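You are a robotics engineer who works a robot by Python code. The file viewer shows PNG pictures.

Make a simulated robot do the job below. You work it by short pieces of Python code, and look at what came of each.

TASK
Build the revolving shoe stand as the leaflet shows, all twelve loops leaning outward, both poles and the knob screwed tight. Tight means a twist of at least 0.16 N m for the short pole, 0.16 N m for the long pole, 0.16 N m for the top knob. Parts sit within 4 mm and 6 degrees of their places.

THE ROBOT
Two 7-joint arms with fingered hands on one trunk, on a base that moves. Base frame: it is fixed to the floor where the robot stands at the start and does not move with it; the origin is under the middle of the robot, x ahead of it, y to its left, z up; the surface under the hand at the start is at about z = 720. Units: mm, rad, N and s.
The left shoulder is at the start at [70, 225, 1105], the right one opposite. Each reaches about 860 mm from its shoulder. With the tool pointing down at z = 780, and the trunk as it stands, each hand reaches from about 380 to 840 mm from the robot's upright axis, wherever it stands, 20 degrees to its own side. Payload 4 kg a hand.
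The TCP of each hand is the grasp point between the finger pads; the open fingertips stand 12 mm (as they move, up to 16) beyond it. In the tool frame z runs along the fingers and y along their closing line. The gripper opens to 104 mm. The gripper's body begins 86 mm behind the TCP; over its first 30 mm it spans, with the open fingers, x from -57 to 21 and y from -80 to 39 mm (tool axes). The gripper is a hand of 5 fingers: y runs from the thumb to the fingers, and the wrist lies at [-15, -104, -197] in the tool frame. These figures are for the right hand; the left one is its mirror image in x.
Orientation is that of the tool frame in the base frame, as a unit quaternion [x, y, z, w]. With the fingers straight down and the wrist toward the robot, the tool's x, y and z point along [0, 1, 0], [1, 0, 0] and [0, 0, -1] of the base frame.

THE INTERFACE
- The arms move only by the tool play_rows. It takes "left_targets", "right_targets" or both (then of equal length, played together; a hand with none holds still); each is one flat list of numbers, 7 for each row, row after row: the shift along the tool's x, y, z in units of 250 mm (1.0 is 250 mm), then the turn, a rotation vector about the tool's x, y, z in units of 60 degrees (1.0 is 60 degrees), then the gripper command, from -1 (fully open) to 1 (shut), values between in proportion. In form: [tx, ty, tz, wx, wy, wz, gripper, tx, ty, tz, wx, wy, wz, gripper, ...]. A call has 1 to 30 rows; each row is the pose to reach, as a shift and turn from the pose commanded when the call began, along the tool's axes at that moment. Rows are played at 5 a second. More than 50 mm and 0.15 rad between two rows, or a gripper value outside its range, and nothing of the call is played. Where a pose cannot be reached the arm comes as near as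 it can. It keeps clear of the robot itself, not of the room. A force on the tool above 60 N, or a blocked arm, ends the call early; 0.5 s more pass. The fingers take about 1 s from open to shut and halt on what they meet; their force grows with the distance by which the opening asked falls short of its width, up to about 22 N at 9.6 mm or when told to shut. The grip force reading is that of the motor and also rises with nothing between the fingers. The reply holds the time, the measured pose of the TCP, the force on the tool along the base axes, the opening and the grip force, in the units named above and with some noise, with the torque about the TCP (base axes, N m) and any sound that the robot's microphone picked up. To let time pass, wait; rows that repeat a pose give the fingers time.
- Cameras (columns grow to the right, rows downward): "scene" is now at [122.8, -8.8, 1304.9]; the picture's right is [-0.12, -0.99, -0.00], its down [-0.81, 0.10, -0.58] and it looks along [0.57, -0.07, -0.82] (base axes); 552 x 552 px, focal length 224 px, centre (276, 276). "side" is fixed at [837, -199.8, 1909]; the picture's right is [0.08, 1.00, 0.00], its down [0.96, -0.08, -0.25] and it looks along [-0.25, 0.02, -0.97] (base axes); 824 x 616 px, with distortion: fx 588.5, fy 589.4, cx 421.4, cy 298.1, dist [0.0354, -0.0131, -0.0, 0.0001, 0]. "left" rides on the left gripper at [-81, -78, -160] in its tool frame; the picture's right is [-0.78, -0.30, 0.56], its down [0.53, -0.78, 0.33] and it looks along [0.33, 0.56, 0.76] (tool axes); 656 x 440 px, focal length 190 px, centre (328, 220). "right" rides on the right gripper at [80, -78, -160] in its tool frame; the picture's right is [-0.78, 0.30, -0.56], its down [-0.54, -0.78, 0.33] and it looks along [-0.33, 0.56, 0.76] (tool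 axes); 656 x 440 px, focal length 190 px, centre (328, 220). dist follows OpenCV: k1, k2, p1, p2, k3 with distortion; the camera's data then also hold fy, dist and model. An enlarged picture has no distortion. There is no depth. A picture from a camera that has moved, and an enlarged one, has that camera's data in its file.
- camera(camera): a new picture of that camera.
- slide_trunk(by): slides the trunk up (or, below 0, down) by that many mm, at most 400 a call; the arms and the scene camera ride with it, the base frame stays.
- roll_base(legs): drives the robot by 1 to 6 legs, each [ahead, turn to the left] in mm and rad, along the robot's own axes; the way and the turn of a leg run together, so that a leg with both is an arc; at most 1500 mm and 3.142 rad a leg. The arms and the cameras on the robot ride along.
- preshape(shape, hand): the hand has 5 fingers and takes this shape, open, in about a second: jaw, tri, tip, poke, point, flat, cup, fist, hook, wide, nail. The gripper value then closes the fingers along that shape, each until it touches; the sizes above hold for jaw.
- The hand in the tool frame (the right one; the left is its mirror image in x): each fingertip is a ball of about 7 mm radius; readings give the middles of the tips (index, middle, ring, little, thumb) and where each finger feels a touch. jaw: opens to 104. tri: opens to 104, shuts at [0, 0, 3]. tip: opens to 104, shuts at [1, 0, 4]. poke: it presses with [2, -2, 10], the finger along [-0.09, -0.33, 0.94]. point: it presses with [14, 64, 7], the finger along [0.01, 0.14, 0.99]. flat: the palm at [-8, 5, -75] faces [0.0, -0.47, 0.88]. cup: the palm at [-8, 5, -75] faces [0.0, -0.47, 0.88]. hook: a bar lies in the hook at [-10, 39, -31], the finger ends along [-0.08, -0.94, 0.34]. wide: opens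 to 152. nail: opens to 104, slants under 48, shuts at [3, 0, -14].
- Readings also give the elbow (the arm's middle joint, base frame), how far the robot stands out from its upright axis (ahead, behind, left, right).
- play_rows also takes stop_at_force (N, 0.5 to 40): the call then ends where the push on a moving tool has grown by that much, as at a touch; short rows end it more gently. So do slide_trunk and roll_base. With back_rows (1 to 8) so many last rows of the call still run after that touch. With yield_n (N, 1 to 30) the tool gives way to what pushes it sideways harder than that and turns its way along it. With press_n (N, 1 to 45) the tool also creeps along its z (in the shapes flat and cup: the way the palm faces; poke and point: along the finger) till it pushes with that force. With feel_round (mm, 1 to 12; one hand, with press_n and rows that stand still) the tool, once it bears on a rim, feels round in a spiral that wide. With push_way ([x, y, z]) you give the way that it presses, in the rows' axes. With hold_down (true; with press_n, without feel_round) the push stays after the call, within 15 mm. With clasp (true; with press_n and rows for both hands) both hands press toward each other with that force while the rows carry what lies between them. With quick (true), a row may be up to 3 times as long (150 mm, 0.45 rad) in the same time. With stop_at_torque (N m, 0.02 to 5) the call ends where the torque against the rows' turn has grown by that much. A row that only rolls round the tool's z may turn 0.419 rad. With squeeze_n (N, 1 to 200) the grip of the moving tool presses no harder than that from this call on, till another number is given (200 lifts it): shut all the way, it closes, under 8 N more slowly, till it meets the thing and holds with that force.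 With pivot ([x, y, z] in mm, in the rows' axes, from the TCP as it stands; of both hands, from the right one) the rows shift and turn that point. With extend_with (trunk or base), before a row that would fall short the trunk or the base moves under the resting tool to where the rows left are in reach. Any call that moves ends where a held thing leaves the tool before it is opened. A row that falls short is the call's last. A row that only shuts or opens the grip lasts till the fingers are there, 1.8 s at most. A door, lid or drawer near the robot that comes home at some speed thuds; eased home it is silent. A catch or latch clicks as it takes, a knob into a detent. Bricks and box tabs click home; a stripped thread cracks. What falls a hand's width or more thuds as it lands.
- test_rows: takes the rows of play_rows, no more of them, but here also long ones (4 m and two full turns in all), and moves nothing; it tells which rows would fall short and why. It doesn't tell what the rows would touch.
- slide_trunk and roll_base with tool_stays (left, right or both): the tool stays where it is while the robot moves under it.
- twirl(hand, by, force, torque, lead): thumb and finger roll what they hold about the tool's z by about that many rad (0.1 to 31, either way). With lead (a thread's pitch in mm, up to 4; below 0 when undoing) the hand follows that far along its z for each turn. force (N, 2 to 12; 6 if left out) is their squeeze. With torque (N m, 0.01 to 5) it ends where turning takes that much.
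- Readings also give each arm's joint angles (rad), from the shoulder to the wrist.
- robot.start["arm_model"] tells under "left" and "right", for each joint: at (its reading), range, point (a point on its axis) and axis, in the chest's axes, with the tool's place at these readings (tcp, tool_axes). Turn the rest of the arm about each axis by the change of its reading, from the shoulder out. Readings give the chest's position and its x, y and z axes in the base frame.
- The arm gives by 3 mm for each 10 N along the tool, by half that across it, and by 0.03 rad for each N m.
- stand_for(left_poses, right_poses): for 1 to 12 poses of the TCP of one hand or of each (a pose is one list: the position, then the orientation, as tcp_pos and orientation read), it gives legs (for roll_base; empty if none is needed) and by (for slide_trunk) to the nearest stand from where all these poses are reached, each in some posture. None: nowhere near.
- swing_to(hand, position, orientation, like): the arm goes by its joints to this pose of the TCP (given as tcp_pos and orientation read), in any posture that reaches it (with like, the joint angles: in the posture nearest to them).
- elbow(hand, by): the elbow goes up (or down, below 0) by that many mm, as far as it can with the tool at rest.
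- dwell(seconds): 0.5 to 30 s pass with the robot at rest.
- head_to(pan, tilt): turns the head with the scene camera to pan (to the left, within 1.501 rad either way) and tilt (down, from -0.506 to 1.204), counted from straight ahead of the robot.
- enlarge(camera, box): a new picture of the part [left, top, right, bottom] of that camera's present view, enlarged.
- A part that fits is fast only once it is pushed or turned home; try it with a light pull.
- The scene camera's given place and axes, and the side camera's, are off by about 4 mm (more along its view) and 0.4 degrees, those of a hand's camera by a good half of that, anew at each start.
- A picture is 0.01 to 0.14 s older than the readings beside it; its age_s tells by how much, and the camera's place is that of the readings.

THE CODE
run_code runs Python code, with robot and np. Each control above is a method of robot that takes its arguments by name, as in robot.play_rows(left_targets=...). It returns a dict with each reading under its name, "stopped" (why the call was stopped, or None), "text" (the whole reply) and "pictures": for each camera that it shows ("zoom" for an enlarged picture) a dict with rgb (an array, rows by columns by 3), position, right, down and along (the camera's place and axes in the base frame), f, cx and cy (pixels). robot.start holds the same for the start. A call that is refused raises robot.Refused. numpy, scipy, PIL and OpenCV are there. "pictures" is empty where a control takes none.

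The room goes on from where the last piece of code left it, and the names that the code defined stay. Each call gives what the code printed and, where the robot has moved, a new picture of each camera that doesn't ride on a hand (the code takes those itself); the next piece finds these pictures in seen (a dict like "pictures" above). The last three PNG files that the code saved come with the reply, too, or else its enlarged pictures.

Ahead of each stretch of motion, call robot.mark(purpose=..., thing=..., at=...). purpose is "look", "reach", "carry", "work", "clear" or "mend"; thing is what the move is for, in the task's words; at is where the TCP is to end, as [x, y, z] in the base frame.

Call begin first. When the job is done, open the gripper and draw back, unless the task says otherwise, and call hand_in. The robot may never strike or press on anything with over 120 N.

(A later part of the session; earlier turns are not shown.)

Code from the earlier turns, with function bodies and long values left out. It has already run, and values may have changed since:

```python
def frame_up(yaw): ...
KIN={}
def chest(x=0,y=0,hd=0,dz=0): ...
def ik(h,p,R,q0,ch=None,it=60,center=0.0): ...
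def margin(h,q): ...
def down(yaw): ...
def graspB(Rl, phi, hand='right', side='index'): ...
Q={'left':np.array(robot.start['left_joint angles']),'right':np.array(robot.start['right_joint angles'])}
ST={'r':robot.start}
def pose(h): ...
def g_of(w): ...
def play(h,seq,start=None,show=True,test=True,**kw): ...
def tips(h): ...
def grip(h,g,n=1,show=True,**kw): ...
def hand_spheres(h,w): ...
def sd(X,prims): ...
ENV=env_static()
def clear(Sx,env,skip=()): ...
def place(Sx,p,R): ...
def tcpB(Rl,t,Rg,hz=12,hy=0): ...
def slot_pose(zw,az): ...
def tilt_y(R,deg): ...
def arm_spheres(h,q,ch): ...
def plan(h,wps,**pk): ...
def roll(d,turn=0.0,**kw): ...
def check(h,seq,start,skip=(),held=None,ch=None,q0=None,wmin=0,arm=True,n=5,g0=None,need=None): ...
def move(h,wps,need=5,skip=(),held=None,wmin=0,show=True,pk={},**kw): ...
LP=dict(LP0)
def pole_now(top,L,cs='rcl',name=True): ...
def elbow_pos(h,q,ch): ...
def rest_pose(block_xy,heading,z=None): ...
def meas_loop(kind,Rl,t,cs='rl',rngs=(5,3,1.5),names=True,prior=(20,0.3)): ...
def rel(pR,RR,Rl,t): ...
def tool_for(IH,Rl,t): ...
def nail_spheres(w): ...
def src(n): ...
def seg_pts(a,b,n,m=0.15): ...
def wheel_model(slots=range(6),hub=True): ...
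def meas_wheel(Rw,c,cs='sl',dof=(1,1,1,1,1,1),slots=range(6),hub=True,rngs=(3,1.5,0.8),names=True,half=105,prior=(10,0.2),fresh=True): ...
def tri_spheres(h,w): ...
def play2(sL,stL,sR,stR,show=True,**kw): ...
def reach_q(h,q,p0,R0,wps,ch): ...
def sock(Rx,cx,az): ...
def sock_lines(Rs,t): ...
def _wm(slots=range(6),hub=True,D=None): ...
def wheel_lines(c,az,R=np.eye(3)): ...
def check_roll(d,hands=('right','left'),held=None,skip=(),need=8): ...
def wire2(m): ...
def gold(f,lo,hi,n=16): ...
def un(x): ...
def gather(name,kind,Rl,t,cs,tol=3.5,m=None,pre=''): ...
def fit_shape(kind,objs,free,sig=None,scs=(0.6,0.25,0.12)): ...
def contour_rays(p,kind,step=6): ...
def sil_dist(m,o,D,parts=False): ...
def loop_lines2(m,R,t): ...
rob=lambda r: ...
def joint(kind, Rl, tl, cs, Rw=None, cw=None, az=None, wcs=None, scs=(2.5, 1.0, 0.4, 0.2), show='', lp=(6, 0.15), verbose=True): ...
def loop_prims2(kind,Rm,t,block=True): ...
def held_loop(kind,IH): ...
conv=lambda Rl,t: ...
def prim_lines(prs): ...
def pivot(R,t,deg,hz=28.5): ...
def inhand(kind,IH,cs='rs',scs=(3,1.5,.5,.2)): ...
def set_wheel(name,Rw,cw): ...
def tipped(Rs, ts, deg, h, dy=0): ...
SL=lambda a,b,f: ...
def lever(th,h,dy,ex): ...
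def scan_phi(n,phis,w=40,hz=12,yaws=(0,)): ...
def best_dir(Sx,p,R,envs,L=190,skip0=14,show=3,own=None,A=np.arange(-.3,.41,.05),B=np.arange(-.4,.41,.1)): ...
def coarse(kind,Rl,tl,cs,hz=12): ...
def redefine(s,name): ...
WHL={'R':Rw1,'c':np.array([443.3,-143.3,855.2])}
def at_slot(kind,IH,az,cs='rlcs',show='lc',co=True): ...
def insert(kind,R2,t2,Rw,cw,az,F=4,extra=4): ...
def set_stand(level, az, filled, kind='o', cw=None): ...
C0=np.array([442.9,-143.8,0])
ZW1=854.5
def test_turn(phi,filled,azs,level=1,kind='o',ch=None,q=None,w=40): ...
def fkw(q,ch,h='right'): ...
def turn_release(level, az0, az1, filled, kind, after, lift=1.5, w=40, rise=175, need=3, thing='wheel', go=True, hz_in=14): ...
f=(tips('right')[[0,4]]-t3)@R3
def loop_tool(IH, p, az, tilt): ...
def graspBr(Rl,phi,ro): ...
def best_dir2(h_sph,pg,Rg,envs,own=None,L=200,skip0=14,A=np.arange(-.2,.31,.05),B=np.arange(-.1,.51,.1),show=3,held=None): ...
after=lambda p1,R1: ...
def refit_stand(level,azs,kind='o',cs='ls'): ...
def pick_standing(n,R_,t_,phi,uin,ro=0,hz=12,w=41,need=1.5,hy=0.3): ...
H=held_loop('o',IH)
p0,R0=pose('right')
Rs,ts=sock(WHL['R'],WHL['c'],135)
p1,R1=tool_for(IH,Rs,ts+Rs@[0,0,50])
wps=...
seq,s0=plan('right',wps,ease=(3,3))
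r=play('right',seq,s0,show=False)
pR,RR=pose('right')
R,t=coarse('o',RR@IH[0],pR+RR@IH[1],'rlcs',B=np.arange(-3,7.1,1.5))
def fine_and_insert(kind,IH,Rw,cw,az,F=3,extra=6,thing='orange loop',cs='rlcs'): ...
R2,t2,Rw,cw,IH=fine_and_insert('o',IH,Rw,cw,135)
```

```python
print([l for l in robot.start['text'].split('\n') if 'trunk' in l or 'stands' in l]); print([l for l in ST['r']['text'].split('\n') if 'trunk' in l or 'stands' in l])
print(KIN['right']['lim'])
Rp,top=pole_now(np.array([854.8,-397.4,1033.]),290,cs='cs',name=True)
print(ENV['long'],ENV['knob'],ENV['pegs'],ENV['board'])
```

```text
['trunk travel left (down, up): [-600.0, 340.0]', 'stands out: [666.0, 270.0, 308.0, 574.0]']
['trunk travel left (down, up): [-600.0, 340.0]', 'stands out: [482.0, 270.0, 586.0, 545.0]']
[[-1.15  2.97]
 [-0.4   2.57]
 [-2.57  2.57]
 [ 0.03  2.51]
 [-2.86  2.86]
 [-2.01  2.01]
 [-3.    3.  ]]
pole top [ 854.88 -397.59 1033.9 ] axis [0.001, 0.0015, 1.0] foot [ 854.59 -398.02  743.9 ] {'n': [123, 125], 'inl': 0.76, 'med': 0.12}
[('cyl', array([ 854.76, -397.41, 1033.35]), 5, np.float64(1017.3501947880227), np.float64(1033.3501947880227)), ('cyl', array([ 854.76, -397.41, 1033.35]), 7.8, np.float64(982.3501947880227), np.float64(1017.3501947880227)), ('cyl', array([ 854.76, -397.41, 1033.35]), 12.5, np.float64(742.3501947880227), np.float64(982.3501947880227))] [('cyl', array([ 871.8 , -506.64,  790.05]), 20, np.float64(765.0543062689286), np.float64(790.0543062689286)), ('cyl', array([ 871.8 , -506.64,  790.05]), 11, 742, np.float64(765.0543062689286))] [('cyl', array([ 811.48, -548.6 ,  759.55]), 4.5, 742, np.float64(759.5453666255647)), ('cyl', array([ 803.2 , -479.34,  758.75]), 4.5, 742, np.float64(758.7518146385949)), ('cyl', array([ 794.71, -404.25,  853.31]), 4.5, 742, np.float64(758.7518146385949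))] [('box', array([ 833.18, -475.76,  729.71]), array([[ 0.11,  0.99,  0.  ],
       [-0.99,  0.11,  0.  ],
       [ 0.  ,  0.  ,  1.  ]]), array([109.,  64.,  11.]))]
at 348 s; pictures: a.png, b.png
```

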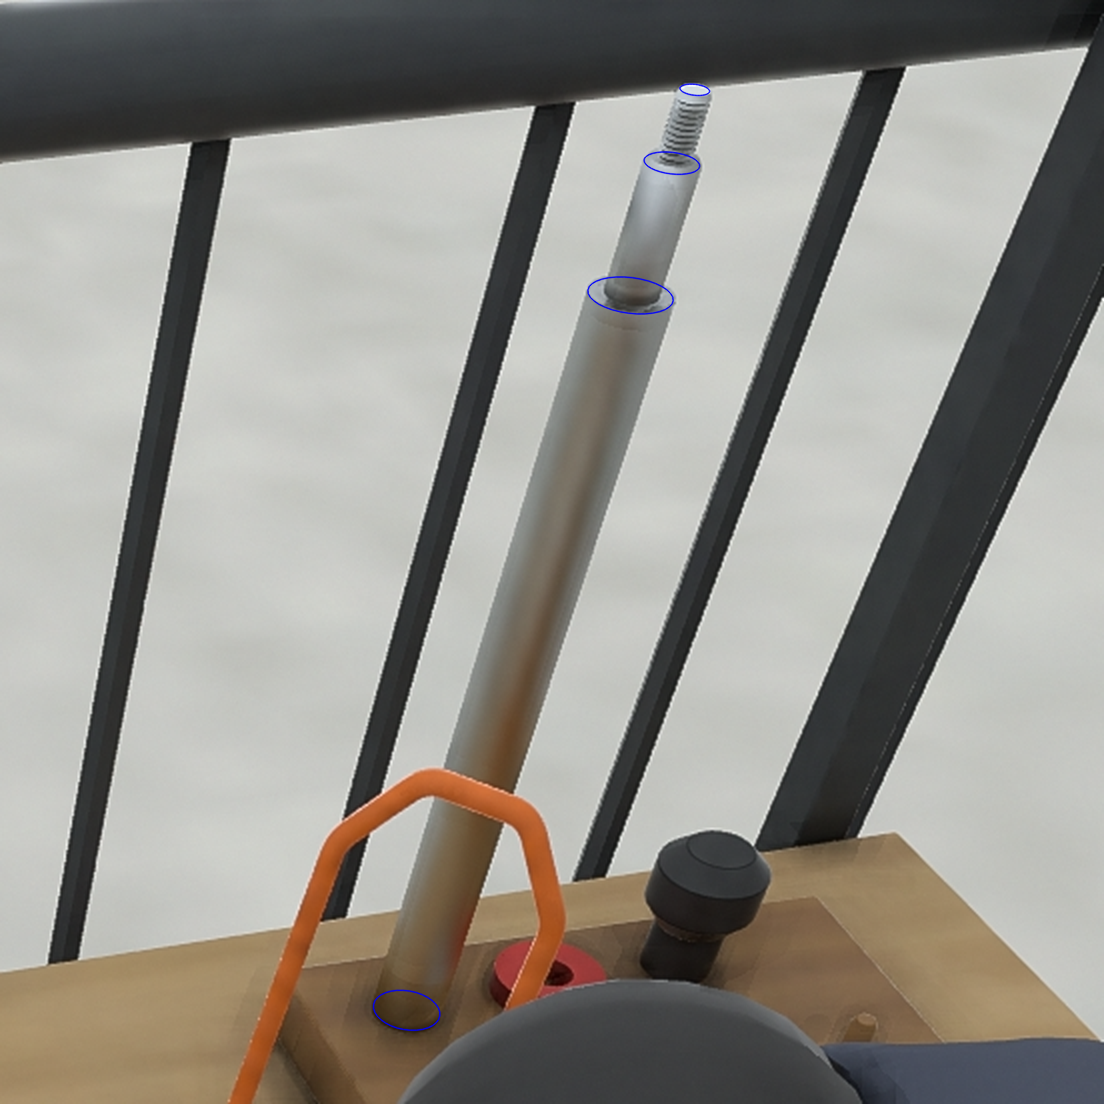

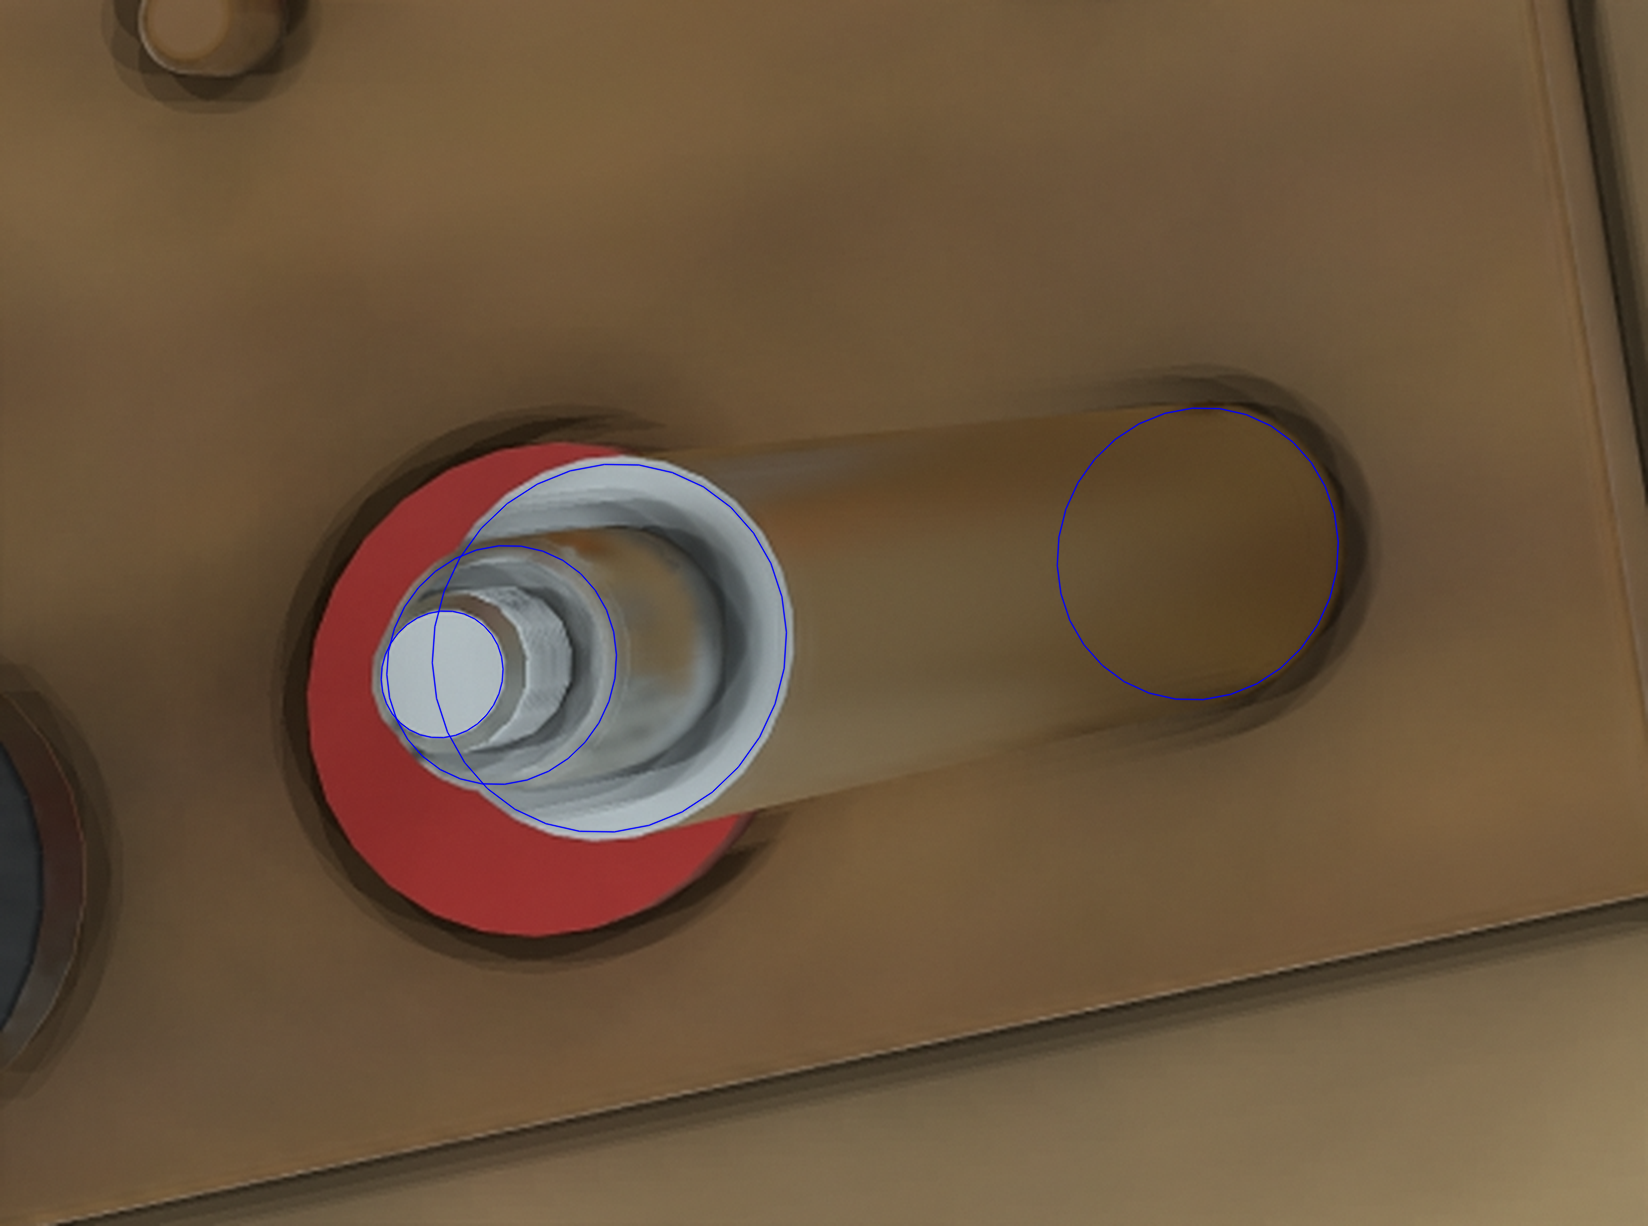

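```python
def ik_m(h,p,R,ch,seeds):
    best=None
    for q0 in seeds:
        p0,R0=fkw(q0,ch,h); q,e,m,j,me=reach_q(h,q0,p0,R0,[(p,R,0)],ch)
        qq,ee=ik(h,p,R,q,ch,it=30); mm=margin(h,qq)
        c=(round(float(ee),1),round(float(mm.min()),2),int(mm.argmin()+1),qq)
        if best is None or (c[0]>1,-c[1])<(best[0]>1,-best[1]): best=c
    return best
seeds=[np.array([1.6,.9,-1.55,1.7,1.1,-1.3,1.4])]
top=np.array([854.9,-397.6,1033.9])
T={}
for yw in (-10,20,50): T[f'pp{yw}']=(top-[0,0,23],down(yw))
for yw in (45,75,105): T[f'pl{yw}']=(C0+[0,0,1150],down(yw))
for yw in (0,40): T[f'wa{yw}']=(np.array([860.9,-451.9,750]),tilt_y(down(yw),-11))
for n in ('T1','T4','T6'):
    k,Rl,tl=LP[n]; Rg=graspB(Rl,11); T[n]=(tcpB(Rl,tl,Rg),Rg)
for az in (70,100,130):
    Rs,ts=slot_pose(1125,az); Rg=graspB(Rs,11); T[f'u{az}']=(tcpB(Rs,ts,Rg)+[0,0,30],Rg)
print('      ',' '.join(f'{k:>7}' for k in T))
for xs in (-25,50,100,150):
  for dz in (0,100,180,260):
    ch=chest(xs,0,0,dz); row=[]
    for k,(p,R) in T.items():
        e,m,j,q=ik_m('right',p,R,ch,seeds); row.append(f'{m:5.2f}j{j}' if e<1 else f'  -{e:4.0f}')
    print(f'{xs:4d}{dz:4d}',' '.join(row))
```

```text
pp-10    pp20    pp50    pl45    pl75   pl105     wa0    wa40      T1      T4      T6     u70    u100    u130
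 -25   0   - 109   - 126   - 165  0.56j6  0.50j6  0.28j6   - 138   - 177  0.39j6  0.87j3  0.92j3  0.18j6  0.42j6  0.56j4
 -25 100   - 104   - 128   - 162  0.45j4  0.64j4  0.47j6   - 164   - 210  0.50j7  0.82j3  0.67j4  0.27j6  0.37j4  0.35j4
 -25 180   - 138   - 140   - 169  0.37j4  0.56j4  0.61j6   - 196   - 306  0.43j7  0.81j3   -  23  0.33j6  0.27j4  0.24j4
 -25 260   - 167   - 164   - 188  0.35j4  0.54j4  0.75j6   - 234   - 371  0.39j7  0.34j4   -  61  0.39j4  0.24j4  0.21j4
  50   0   -  26   -  49   -  94  0.42j4  0.54j6  0.37j6   -  77   -  96  0.24j4  0.82j3  0.88j3  0.10j6  0.37j6  0.36j4
  50 100   -  19   -  44   -  89  0.21j4  0.37j4  0.56j6   -  87   - 148  0.37j7  0.76j3  0.84j3  0.17j6  0.16j4  0.12j4
  50 180   -  28   -  56   -  96  0.10j4  0.28j4  0.48j4   - 128   - 212  0.29j7  0.74j3  0.83j3  0.19j4  0.04j4   -  12
  50 260   -  56   -  74   - 111  0.08j4  0.26j4  0.46j4   - 168   - 280  0.23j7  0.68j7  0.16j4  0.15j4   -  13   -  37
 100   0  0.69j4  0.16j4   -  48  0.29j4  0.42j4  0.42j6  0.13j4   -  48  0.09j4  0.71j4  0.85j3  0.06j6  0.29j4  0.25j4
 100 100  0.78j4  0.42j4   -  46  0.06j4  0.21j4  0.38j4   -  54   -  94  0.29j7  0.70j3  0.80j3  0.12j6  0.03j4   -  15
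 100 180  0.73j4  0.31j4   -  47   -  43  0.11j4  0.29j4   -  82   - 156  0.19j7  0.62j7  0.79j3  0.05j4   -  65   - 100
 100 260  0.56j4   -  19   -  68   -  64  0.09j4  0.27j4   - 125   - 229  0.13j7  0.48j7  0.72j4   -   3   - 100   - 143
 150   0  0.81j6  0.82j6   -   3  0.18j4  0.30j4  0.38j5  0.85j4  0.42j4   -  33  0.59j4  0.78j4  0.05j6  0.21j4  0.17j4
 150 100  1.00j6  0.93j4  0.34j4   -  50  0.06j4  0.22j4  0.47j4   -  35  0.21j7  0.63j3  0.76j3  0.07j4   -  44   -  78
 150 180  0.95j3  0.89j4  0.17j4   - 134   -  40  0.12j4   -  34   -  96  0.10j7  0.48j7  0.70j7   -  38   - 138   - 191
 150 260  0.91j3  0.75j4   -  20   - 173   -  58  0.10j4   -  82   - 156  0.08j7  0.30j7  0.61j7   -  61   - 194   - 266
at 348 s; pictures: none, as the robot has not moved
```

```python
DX=160
pa=np.array([854.9-DX,-397.6,1075]); Ra=down(0)
WHL['R']=frame_up(np.radians(135)); WHL['c']=C0+[0,0,ZW1]
aft=lambda p1,R1:[(np.array([520,-235,1085]),SL(R1,Ra,0.55),g_of(40)),(pa,Ra,None)]
turn_release(1,135,135,(-60,-120,-180,-240,-300),'o',aft,go=False,need=-99,rise=200)
pL,RL=pose('left'); print(pL,ENV['leaflet'])
for d in (100,130,160):
    try: check_roll(d,hands=('left',))
    except Exception as e: print(e)
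chF=chest(-23+DX,0,0,-4)
WA=np.array([717.6,-87.4,744.6])
for yw in (-13,-43,-73):
    for nm,p in (('pick',WA-[0,0,4]),('place',C0+[0,0,1175]),('place',C0+[0,0,1120])):
        q,e,m,j,me=reach_q('left',Q['left'],*fkw(Q['left'],chF,'left'),[(p+[0,0,100],down(yw),0),(p,None,0)],chF); print(yw,nm,round(e,1),round(me,2),q,clear(arm_spheres('left',q,chF),ENV)[:2])
```

```text
19 rows; ik err 0.0 margin 0.3 j 4 | ['hand-S5:3.6@0', 'hand-S0:21.3@2', 'arm-S3:22.5@0', 'arm-S4:24.9@0', 'hand-S4:25.0@0', 'hand-pole1:36.8@0'] q [ 1.79  0.73 -1.38  0.85  1.39 -1.29  0.12]
[376.58 152.55 884.9 ] [('box', array([665., 272., 854.]), array([[-0.28,  0.48,  0.83],
       [ 0.96,  0.14,  0.24],
       [ 0.  ,  0.87, -0.5 ]]), array([210., 152.,   4.]))]
roll check [('left', (129.6, 'S0', np.float64(0.6)))]
roll check [('left', (129.5, 'S0', np.float64(0.5)))]
roll check [('left', (118.9, 'leaflet', np.float64(1.0)))]
-13 pick 0.0 0.24 [ 1.1   0.1  -1.43  1.37 -2.62  1.23 -2.02] [(46.4, 'S1'), (63.1, 'S0')]
-13 place 0.0 0.06 [ 2.13 -0.14 -1.07  1.71 -1.61  1.95 -1.5 ] [(227.1, 'S5'), (229.1, 'S0')]
-13 place 0.0 0.07 [ 2.01 -0.16 -1.13  1.85 -1.7   1.94 -1.41] [(205.6, 'S0'), (217.0, 'S5')]
-43 pick 0.0 0.33 [ 1.11  0.18 -1.4   1.34 -2.31  0.94 -2.67] [(84.0, 'leaflet'), (96.0, 'S1')]
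-43 place 0.0 0.35 [ 2.06 -0.01 -1.06  1.8  -1.57  1.66 -1.98] [(237.2, 'S5'), (239.5, 'S0')]
-43 place 0.0 0.37 [ 1.95 -0.01 -1.12  1.93 -1.67  1.64 -1.9 ] [(212.3, 'S0'), (230.8, 'S5')]
-73 pick 147.0 0.02 [ 1.55  0.22 -2.05  1.26 -1.53  0.44 -2.98] [(33.3, 'leaflet'), (158.6, 'S0')]
-73 place 0.0 0.45 [ 1.94  0.05 -1.02  1.76 -1.43  1.48 -2.54] [(233.6, 'S0'), (237.0, 'S5')]
-73 place 0.0 0.47 [ 1.84  0.07 -1.08  1.89 -1.53  1.43 -2.49] [(206.3, 'S0'), (233.4, 'S5')]
at 348 s; pictures: none, as the robot has not moved
```

```python
r=turn_release(1,135,135,(-60,-120,-180,-240,-300),'o',aft,need=3,rise=200)
WHL['R'],WHL['c']=meas_wheel(WHL['R'],WHL['c'],'lcs',names=False,rngs=(5,3,1.5,.8),prior=(1.5,.08))
refit_stand(1,(135,75,15,-45,-105,-165),'o','ls')
check_roll(DX)
robot.mark(purpose='reach',thing='long pole',at=[854.9,-397.6,1011])
roll(DX)
Rp,top=pole_now(top,290,cs='rcs'); print(pose('right'))
```

```text
19 rows; ik err 0.0 margin 0.3 j 4 | ['hand-S5:3.6@0', 'hand-S0:21.3@2', 'arm-S3:22.5@0', 'arm-S4:24.9@0', 'hand-S4:25.0@0', 'hand-pole1:36.8@0'] q [ 1.79  0.73 -1.38  0.85  1.39 -1.29  0.12]
t 353.5 stopped: None
   right_tcp_pos: [696.9, -397.3, 1075.0]
   right_contact_force: [0.2, -0.4, 0.5]
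   right_wrist_torque: [0.01, 0.0, 0.04]
   right_width: 39.4
   right_finger_force: 0.0
   right_fingertips: [[0.3, 27.6, 3.4], [-8.8, -4.5, -48.5], [-25.4, -7.2, -55.2], [-35.8, -8.4, -61.4], [0.4, -28.0, 3.1]]
   right_joint angles: [1.766, 0.724, -1.328, 0.85, 1.354, -1.306, 0.115]
   right joints allow a turn about the tool's z of: [1.222, -0.524]
wheel lcs [ 443.1  -143.72  853.93] az 135.13 up [0.0015, -0.0005, 1.0] {'n': [125, 103, 157], 'inl': 0.6, 'med': 0.31}
135 [-0.01  0.31  0.38] [-1.59  0.03  0.15] {'l': (230, 0.6), 's': (524, 0.91), 'w': {}}
75 [-0.03  0.24  0.43] [0.07 0.05 0.16] {'l': (602, 0.59), 's': (552, 0.89), 'w': {}}
15 [-0.14  0.23  0.23] [-0.76  0.17 -0.56] {'l': (662, 0.46), 's': (440, 0.69), 'w': {}}
-45 [0.04 0.29 0.26] [-1.37 -0.    0.11] {'l': (297, 0.57), 's': (462, 0.77), 'w': {}}
-105 [-0.2   0.3   0.46] [-1.34  0.05  0.15] {'l': (212, 0.37), 's': (538, 0.86), 'w': {}}
-165 [-0.27  0.39  0.4 ] [-1.45  0.03 -0.09] {'l': (101, 0.67), 's': (473, 0.88), 'w': {}}
roll check [('right', (30.8, 'long', np.float64(0.8))), ('left', (118.8, 'leaflet', np.float64(1.0)))]
rolled None [136.0, 1.8, 0.004] [135.8, 0.2, 1105.6]
pole top [ 854.89 -397.85 1031.94] axis [0.0006, 0.001, 1.0] foot [ 854.7  -398.15  741.94] {'n': [120, 106, 119], 'inl': 0.78, 'med': 0.17}
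(array([ 856.89, -396.71, 1075.2 ]), array([[-0.  ,  1.  ,  0.  ],
       [ 1.  ,  0.  , -0.01],
       [-0.01,  0.  , -1.  ]]))
at 356 s; pictures: scene, side, a.png, b.png, c.png
```

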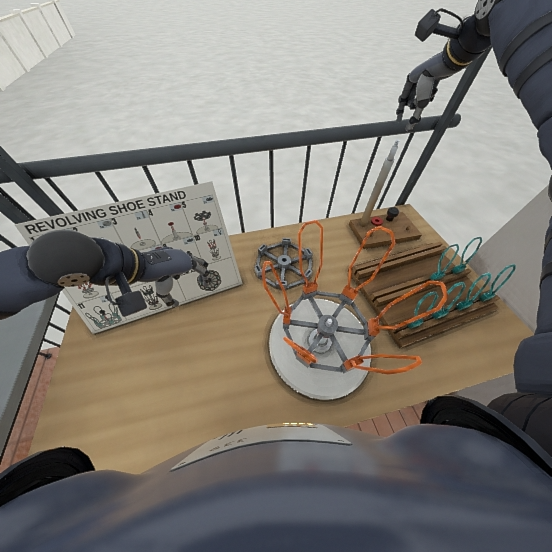

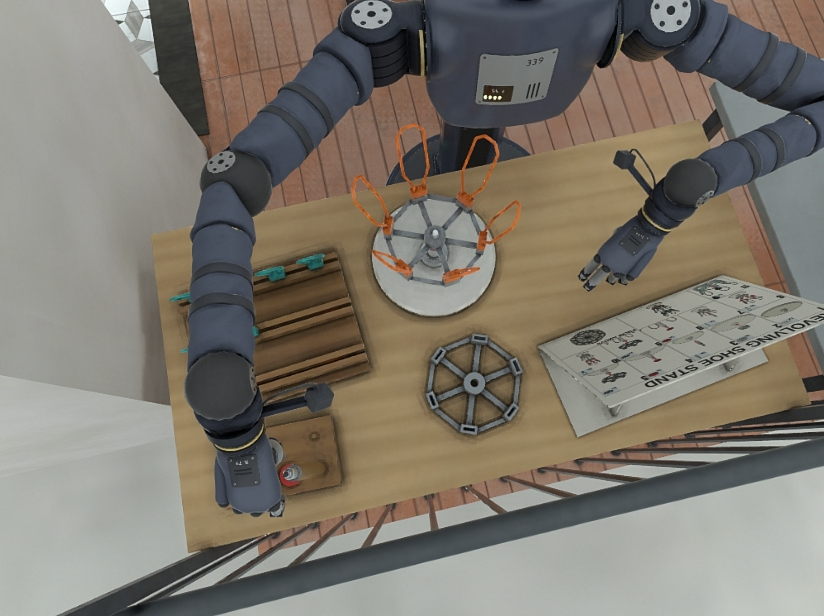

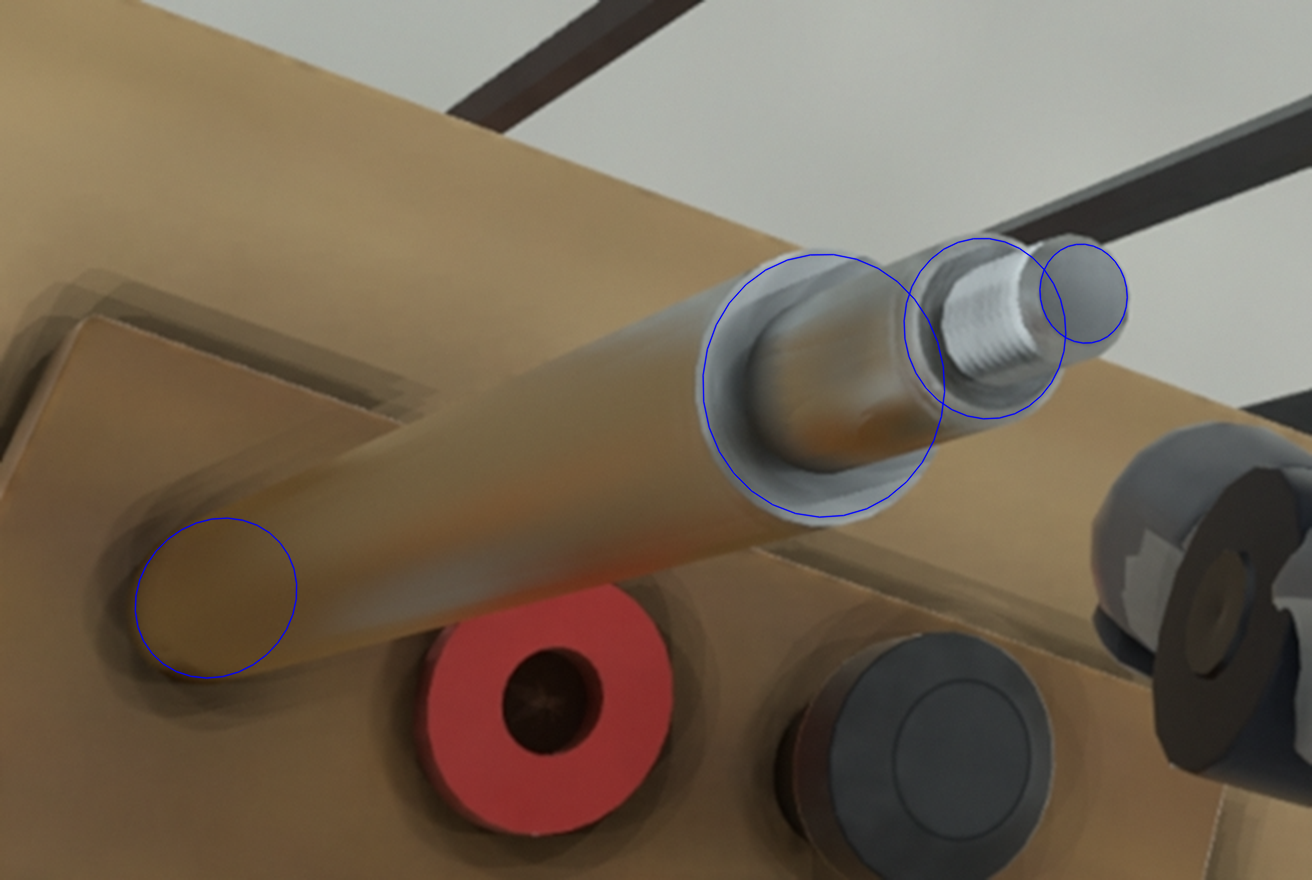

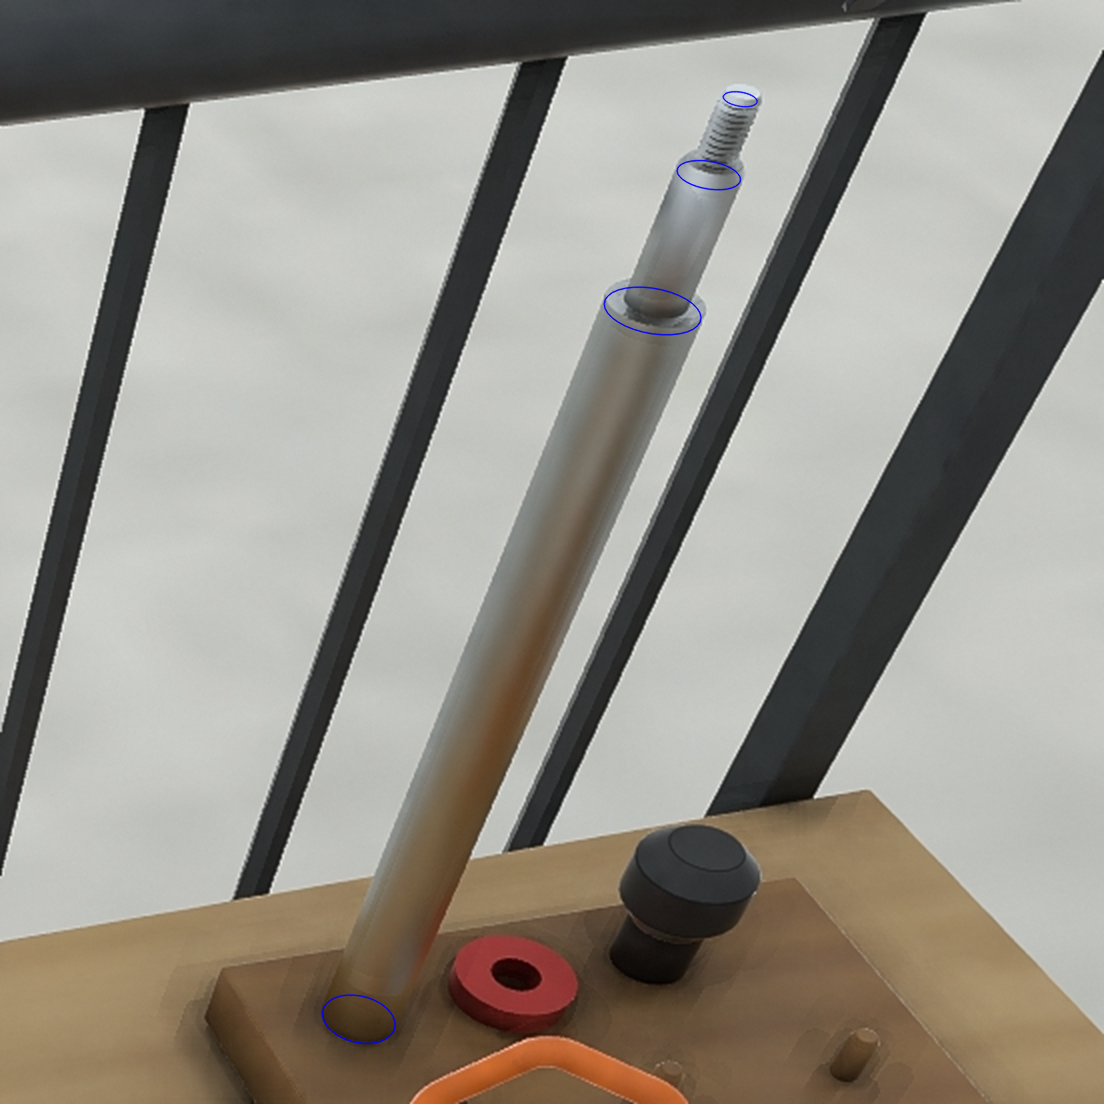

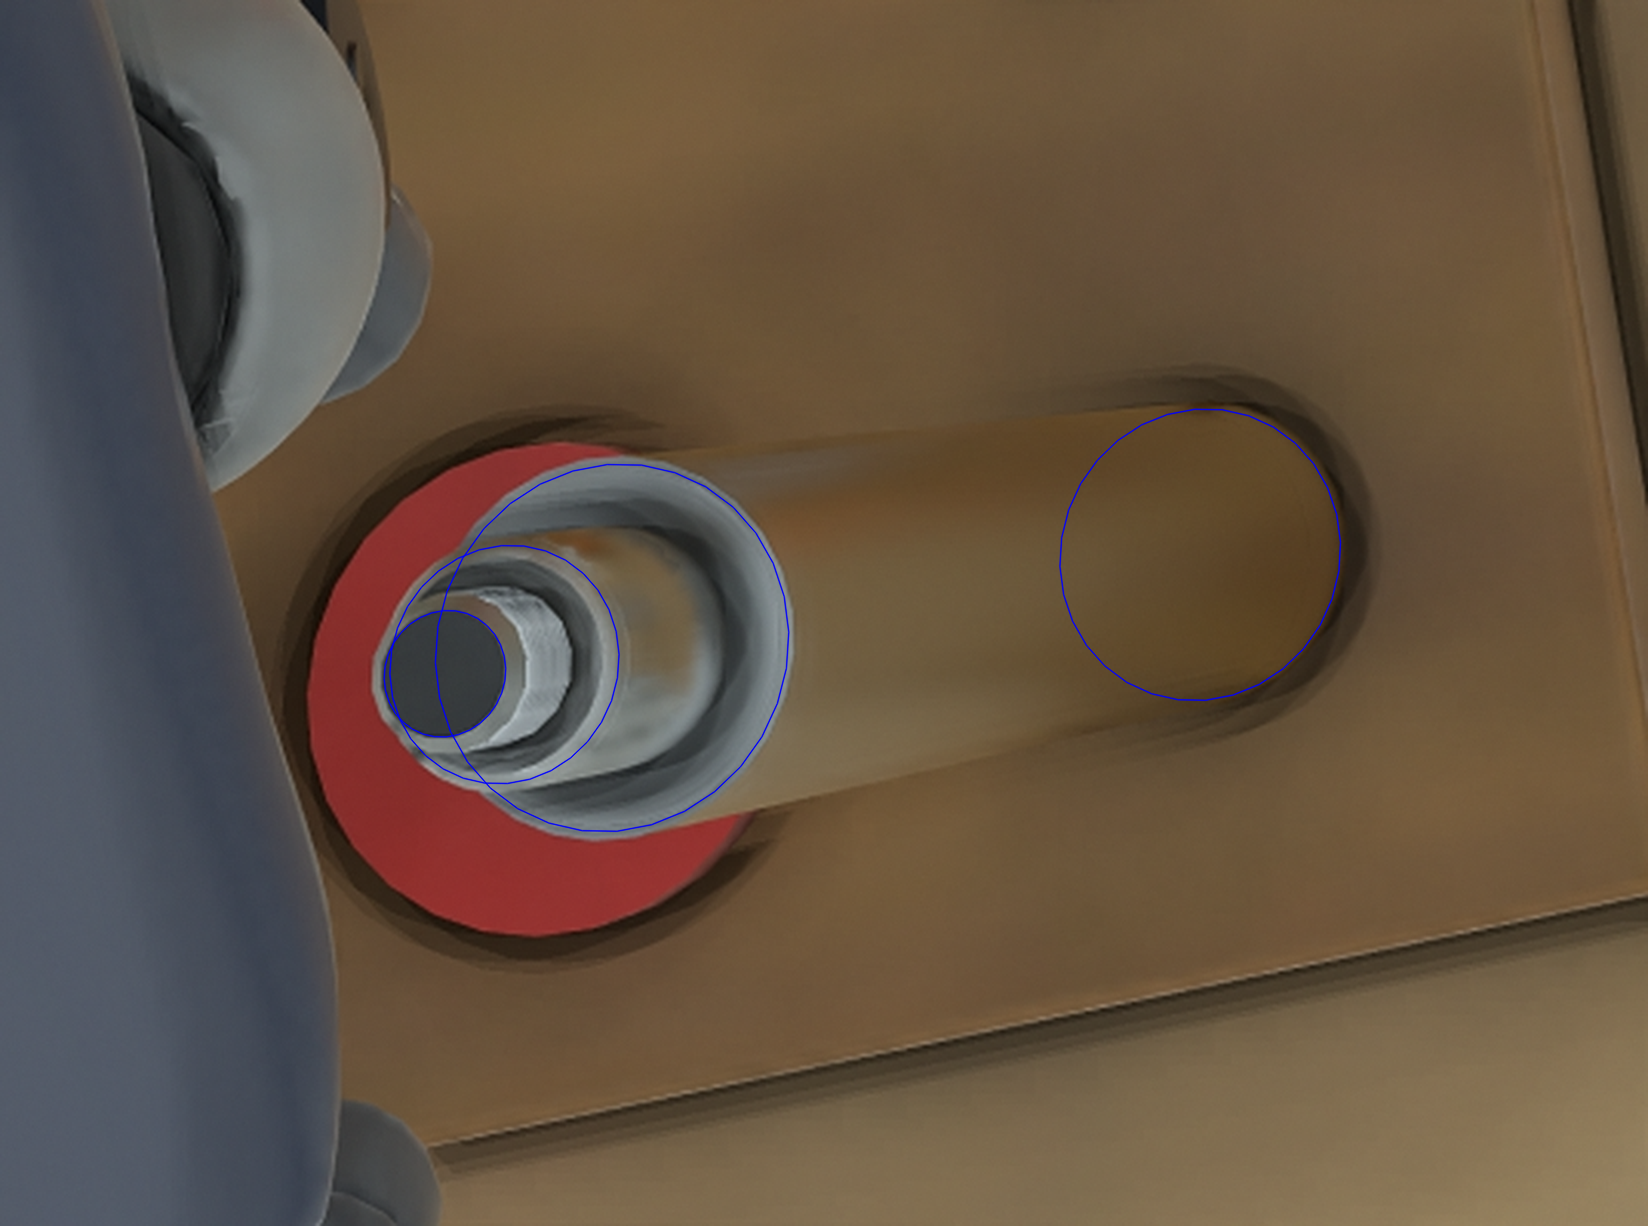

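```python
top=np.array([854.9,-397.8,1033.]); Rg=down(0); pg=top-[0,0,25]-Rg@[0.3,0,0]
r=move('right',[(pg+[0,0,30],Rg,g_of(36)),(pg,None,None)],need=2,show=False,pk=dict(step=25,ease=(1,3)))
print(r['stopped'],r.get('right_touch'),pose('right')[0]-pg)
Rp,top_=pole_now(top,290,cs='r',name=False); f=tips('right')[[0,4]]; print('mid - axis',f.mean(0)-top,f.mean(0)-top_)
```

```text
5 rows; ik err 0.0 margin 0.71 j 6 | ['hand-long:-0.1@4', 'hand-rail:58.4@4', 'arm-S5:72.4@4', 'arm-S4:74.3@4', 'arm-long:163.1@4'] q [ 1.64  0.8  -1.34  0.98  1.34 -1.19  0.18]
Traceback (most recent call last):
  File "code187", line 2, in <module>
    r=move('right',[(pg+[0,0,30],Rg,g_of(36)),(pg,None,None)],need=2,show=False,pk=dict(step=25,ease=(1,3)))
  File "code42", line 16, in move
    seq,s0=plan(h,wps,**pk); check(h,seq,s0,skip,held,wmin=wmin,need=need); return play(h,seq,s0,show,**kw)
                             ~~~~~^^^^^^^^^^^^^^^^^^^^^^^^^^^^^^^^^^^^^^^^
  File "code42", line 13, in check
    if need is not None and (srt[0][1][0]<need or es.max()>2): raise RuntimeError('too close')
                                                               ^^^^^^^^^^^^^^^^^^^^^^^^^^^^^^^
RuntimeError: too close
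at 356 s; pictures: none, as the robot has not moved
```

```python
for w in (36,15):
  for d in (19,21,23,25):
    S=place(hand_spheres('right',w),top-[0,0,d],Rg); dd=sd(S[:,:3],ENV['long'][:1])-S[:,3]; i=dd.argmin(); print(w,d,dd[i].round(1),hand_spheres('right',w)[i])
```

```text
36 19 4.9 [ -8.     5.38 -31.23   8.  ]
36 21 3.1 [ -8.     5.38 -31.23   8.  ]
36 23 1.4 [ -8.     5.38 -31.23   8.  ]
36 25 -0.3 [ -8.     5.38 -31.23   8.  ]
15 19 3.3 [  0.  -14.5   3.    8. ]
15 21 4.4 [ -8.     4.58 -32.85   8.  ]
15 23 2.6 [ -8.     4.58 -32.85   8.  ]
15 25 0.8 [ -8.     4.58 -32.85   8.  ]
@lru_cache(None)
at 356 s; pictures: none, as the robot has not moved
```

```python
pg=top-[0,0,22]-Rg@[0.3,0,0]
r=move('right',[(pg+[0,0,30],Rg,g_of(36)),(pg,None,None)],need=1.5,show=False,pk=dict(step=25,ease=(1,3)))
print(r['stopped'],r.get('right_touch'),pose('right')[0]-pg)
Rp,top_=pole_now(top,290,cs='r',name=False); f=tips('right')[[0,4]]; print('mid - axis',f.mean(0)-top,f.mean(0)-top_)
if np.linalg.norm((f.mean(0)-top)[:2])<2:
    r=grip('right',1,squeeze_n=16)
    Rp,top_=pole_now(top,290,cs='rcs')
```

```text
5 rows; ik err 0.0 margin 0.71 j 6 | ['hand-long:2.3@4', 'hand-rail:59.5@4', 'arm-S5:72.4@4', 'arm-S4:74.6@4', 'arm-S3:163.8@4'] q [ 1.65  0.8  -1.34  0.97  1.34 -1.2   0.18]
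None None [-0.78  1.56 -0.92]
pole top [ 852.05 -395.25 1033.94] axis [-0.0018, 0.0037, 1.0] foot [ 852.57 -396.33  743.94] {'n': [124], 'inl': 0.85, 'med': 0.09}
mid - axis [ -1.48   1.23 -26.62] [  1.37  -1.33 -27.56]
t 358.7 stopped: None
   right_tcp_pos: [855.6, -396.9, 1010.1]
   right_contact_force: [-0.3, -0.2, 0.5]
   right_mean force: [-0.11, 0.16, 0.2]
   right_wrist_torque: [-0.01, -0.01, -0.01]
   right_width: 11.8
   right_finger_force: 16.0
   right_fingertips: [[3.1, 10.6, 3.9], [-9.8, -3.8, -52.4], [-24.8, -6.8, -60.4], [-36.7, -6.8, -66.3], [0.6, -13.1, 2.0]]
   right_touch: [[2.8, 7.0, 4.5], -, -, -, [-0.2, -8.3, 1.8]]
   right_joint angles: [1.635, 0.796, -1.316, 0.977, 1.33, -1.208, 0.178]
   right joints allow a turn about the tool's z of: [1.396, -0.698]
pole top [ 856.52 -396.76 1033.76] axis [0.0052, 0.0062, 1.0] foot [ 855.02 -398.56  743.76] {'n': [87, 122, 90], 'inl': 0.67, 'med': 0.19}
at 359 s; pictures: scene, side, a.png, b.png, c.png
```

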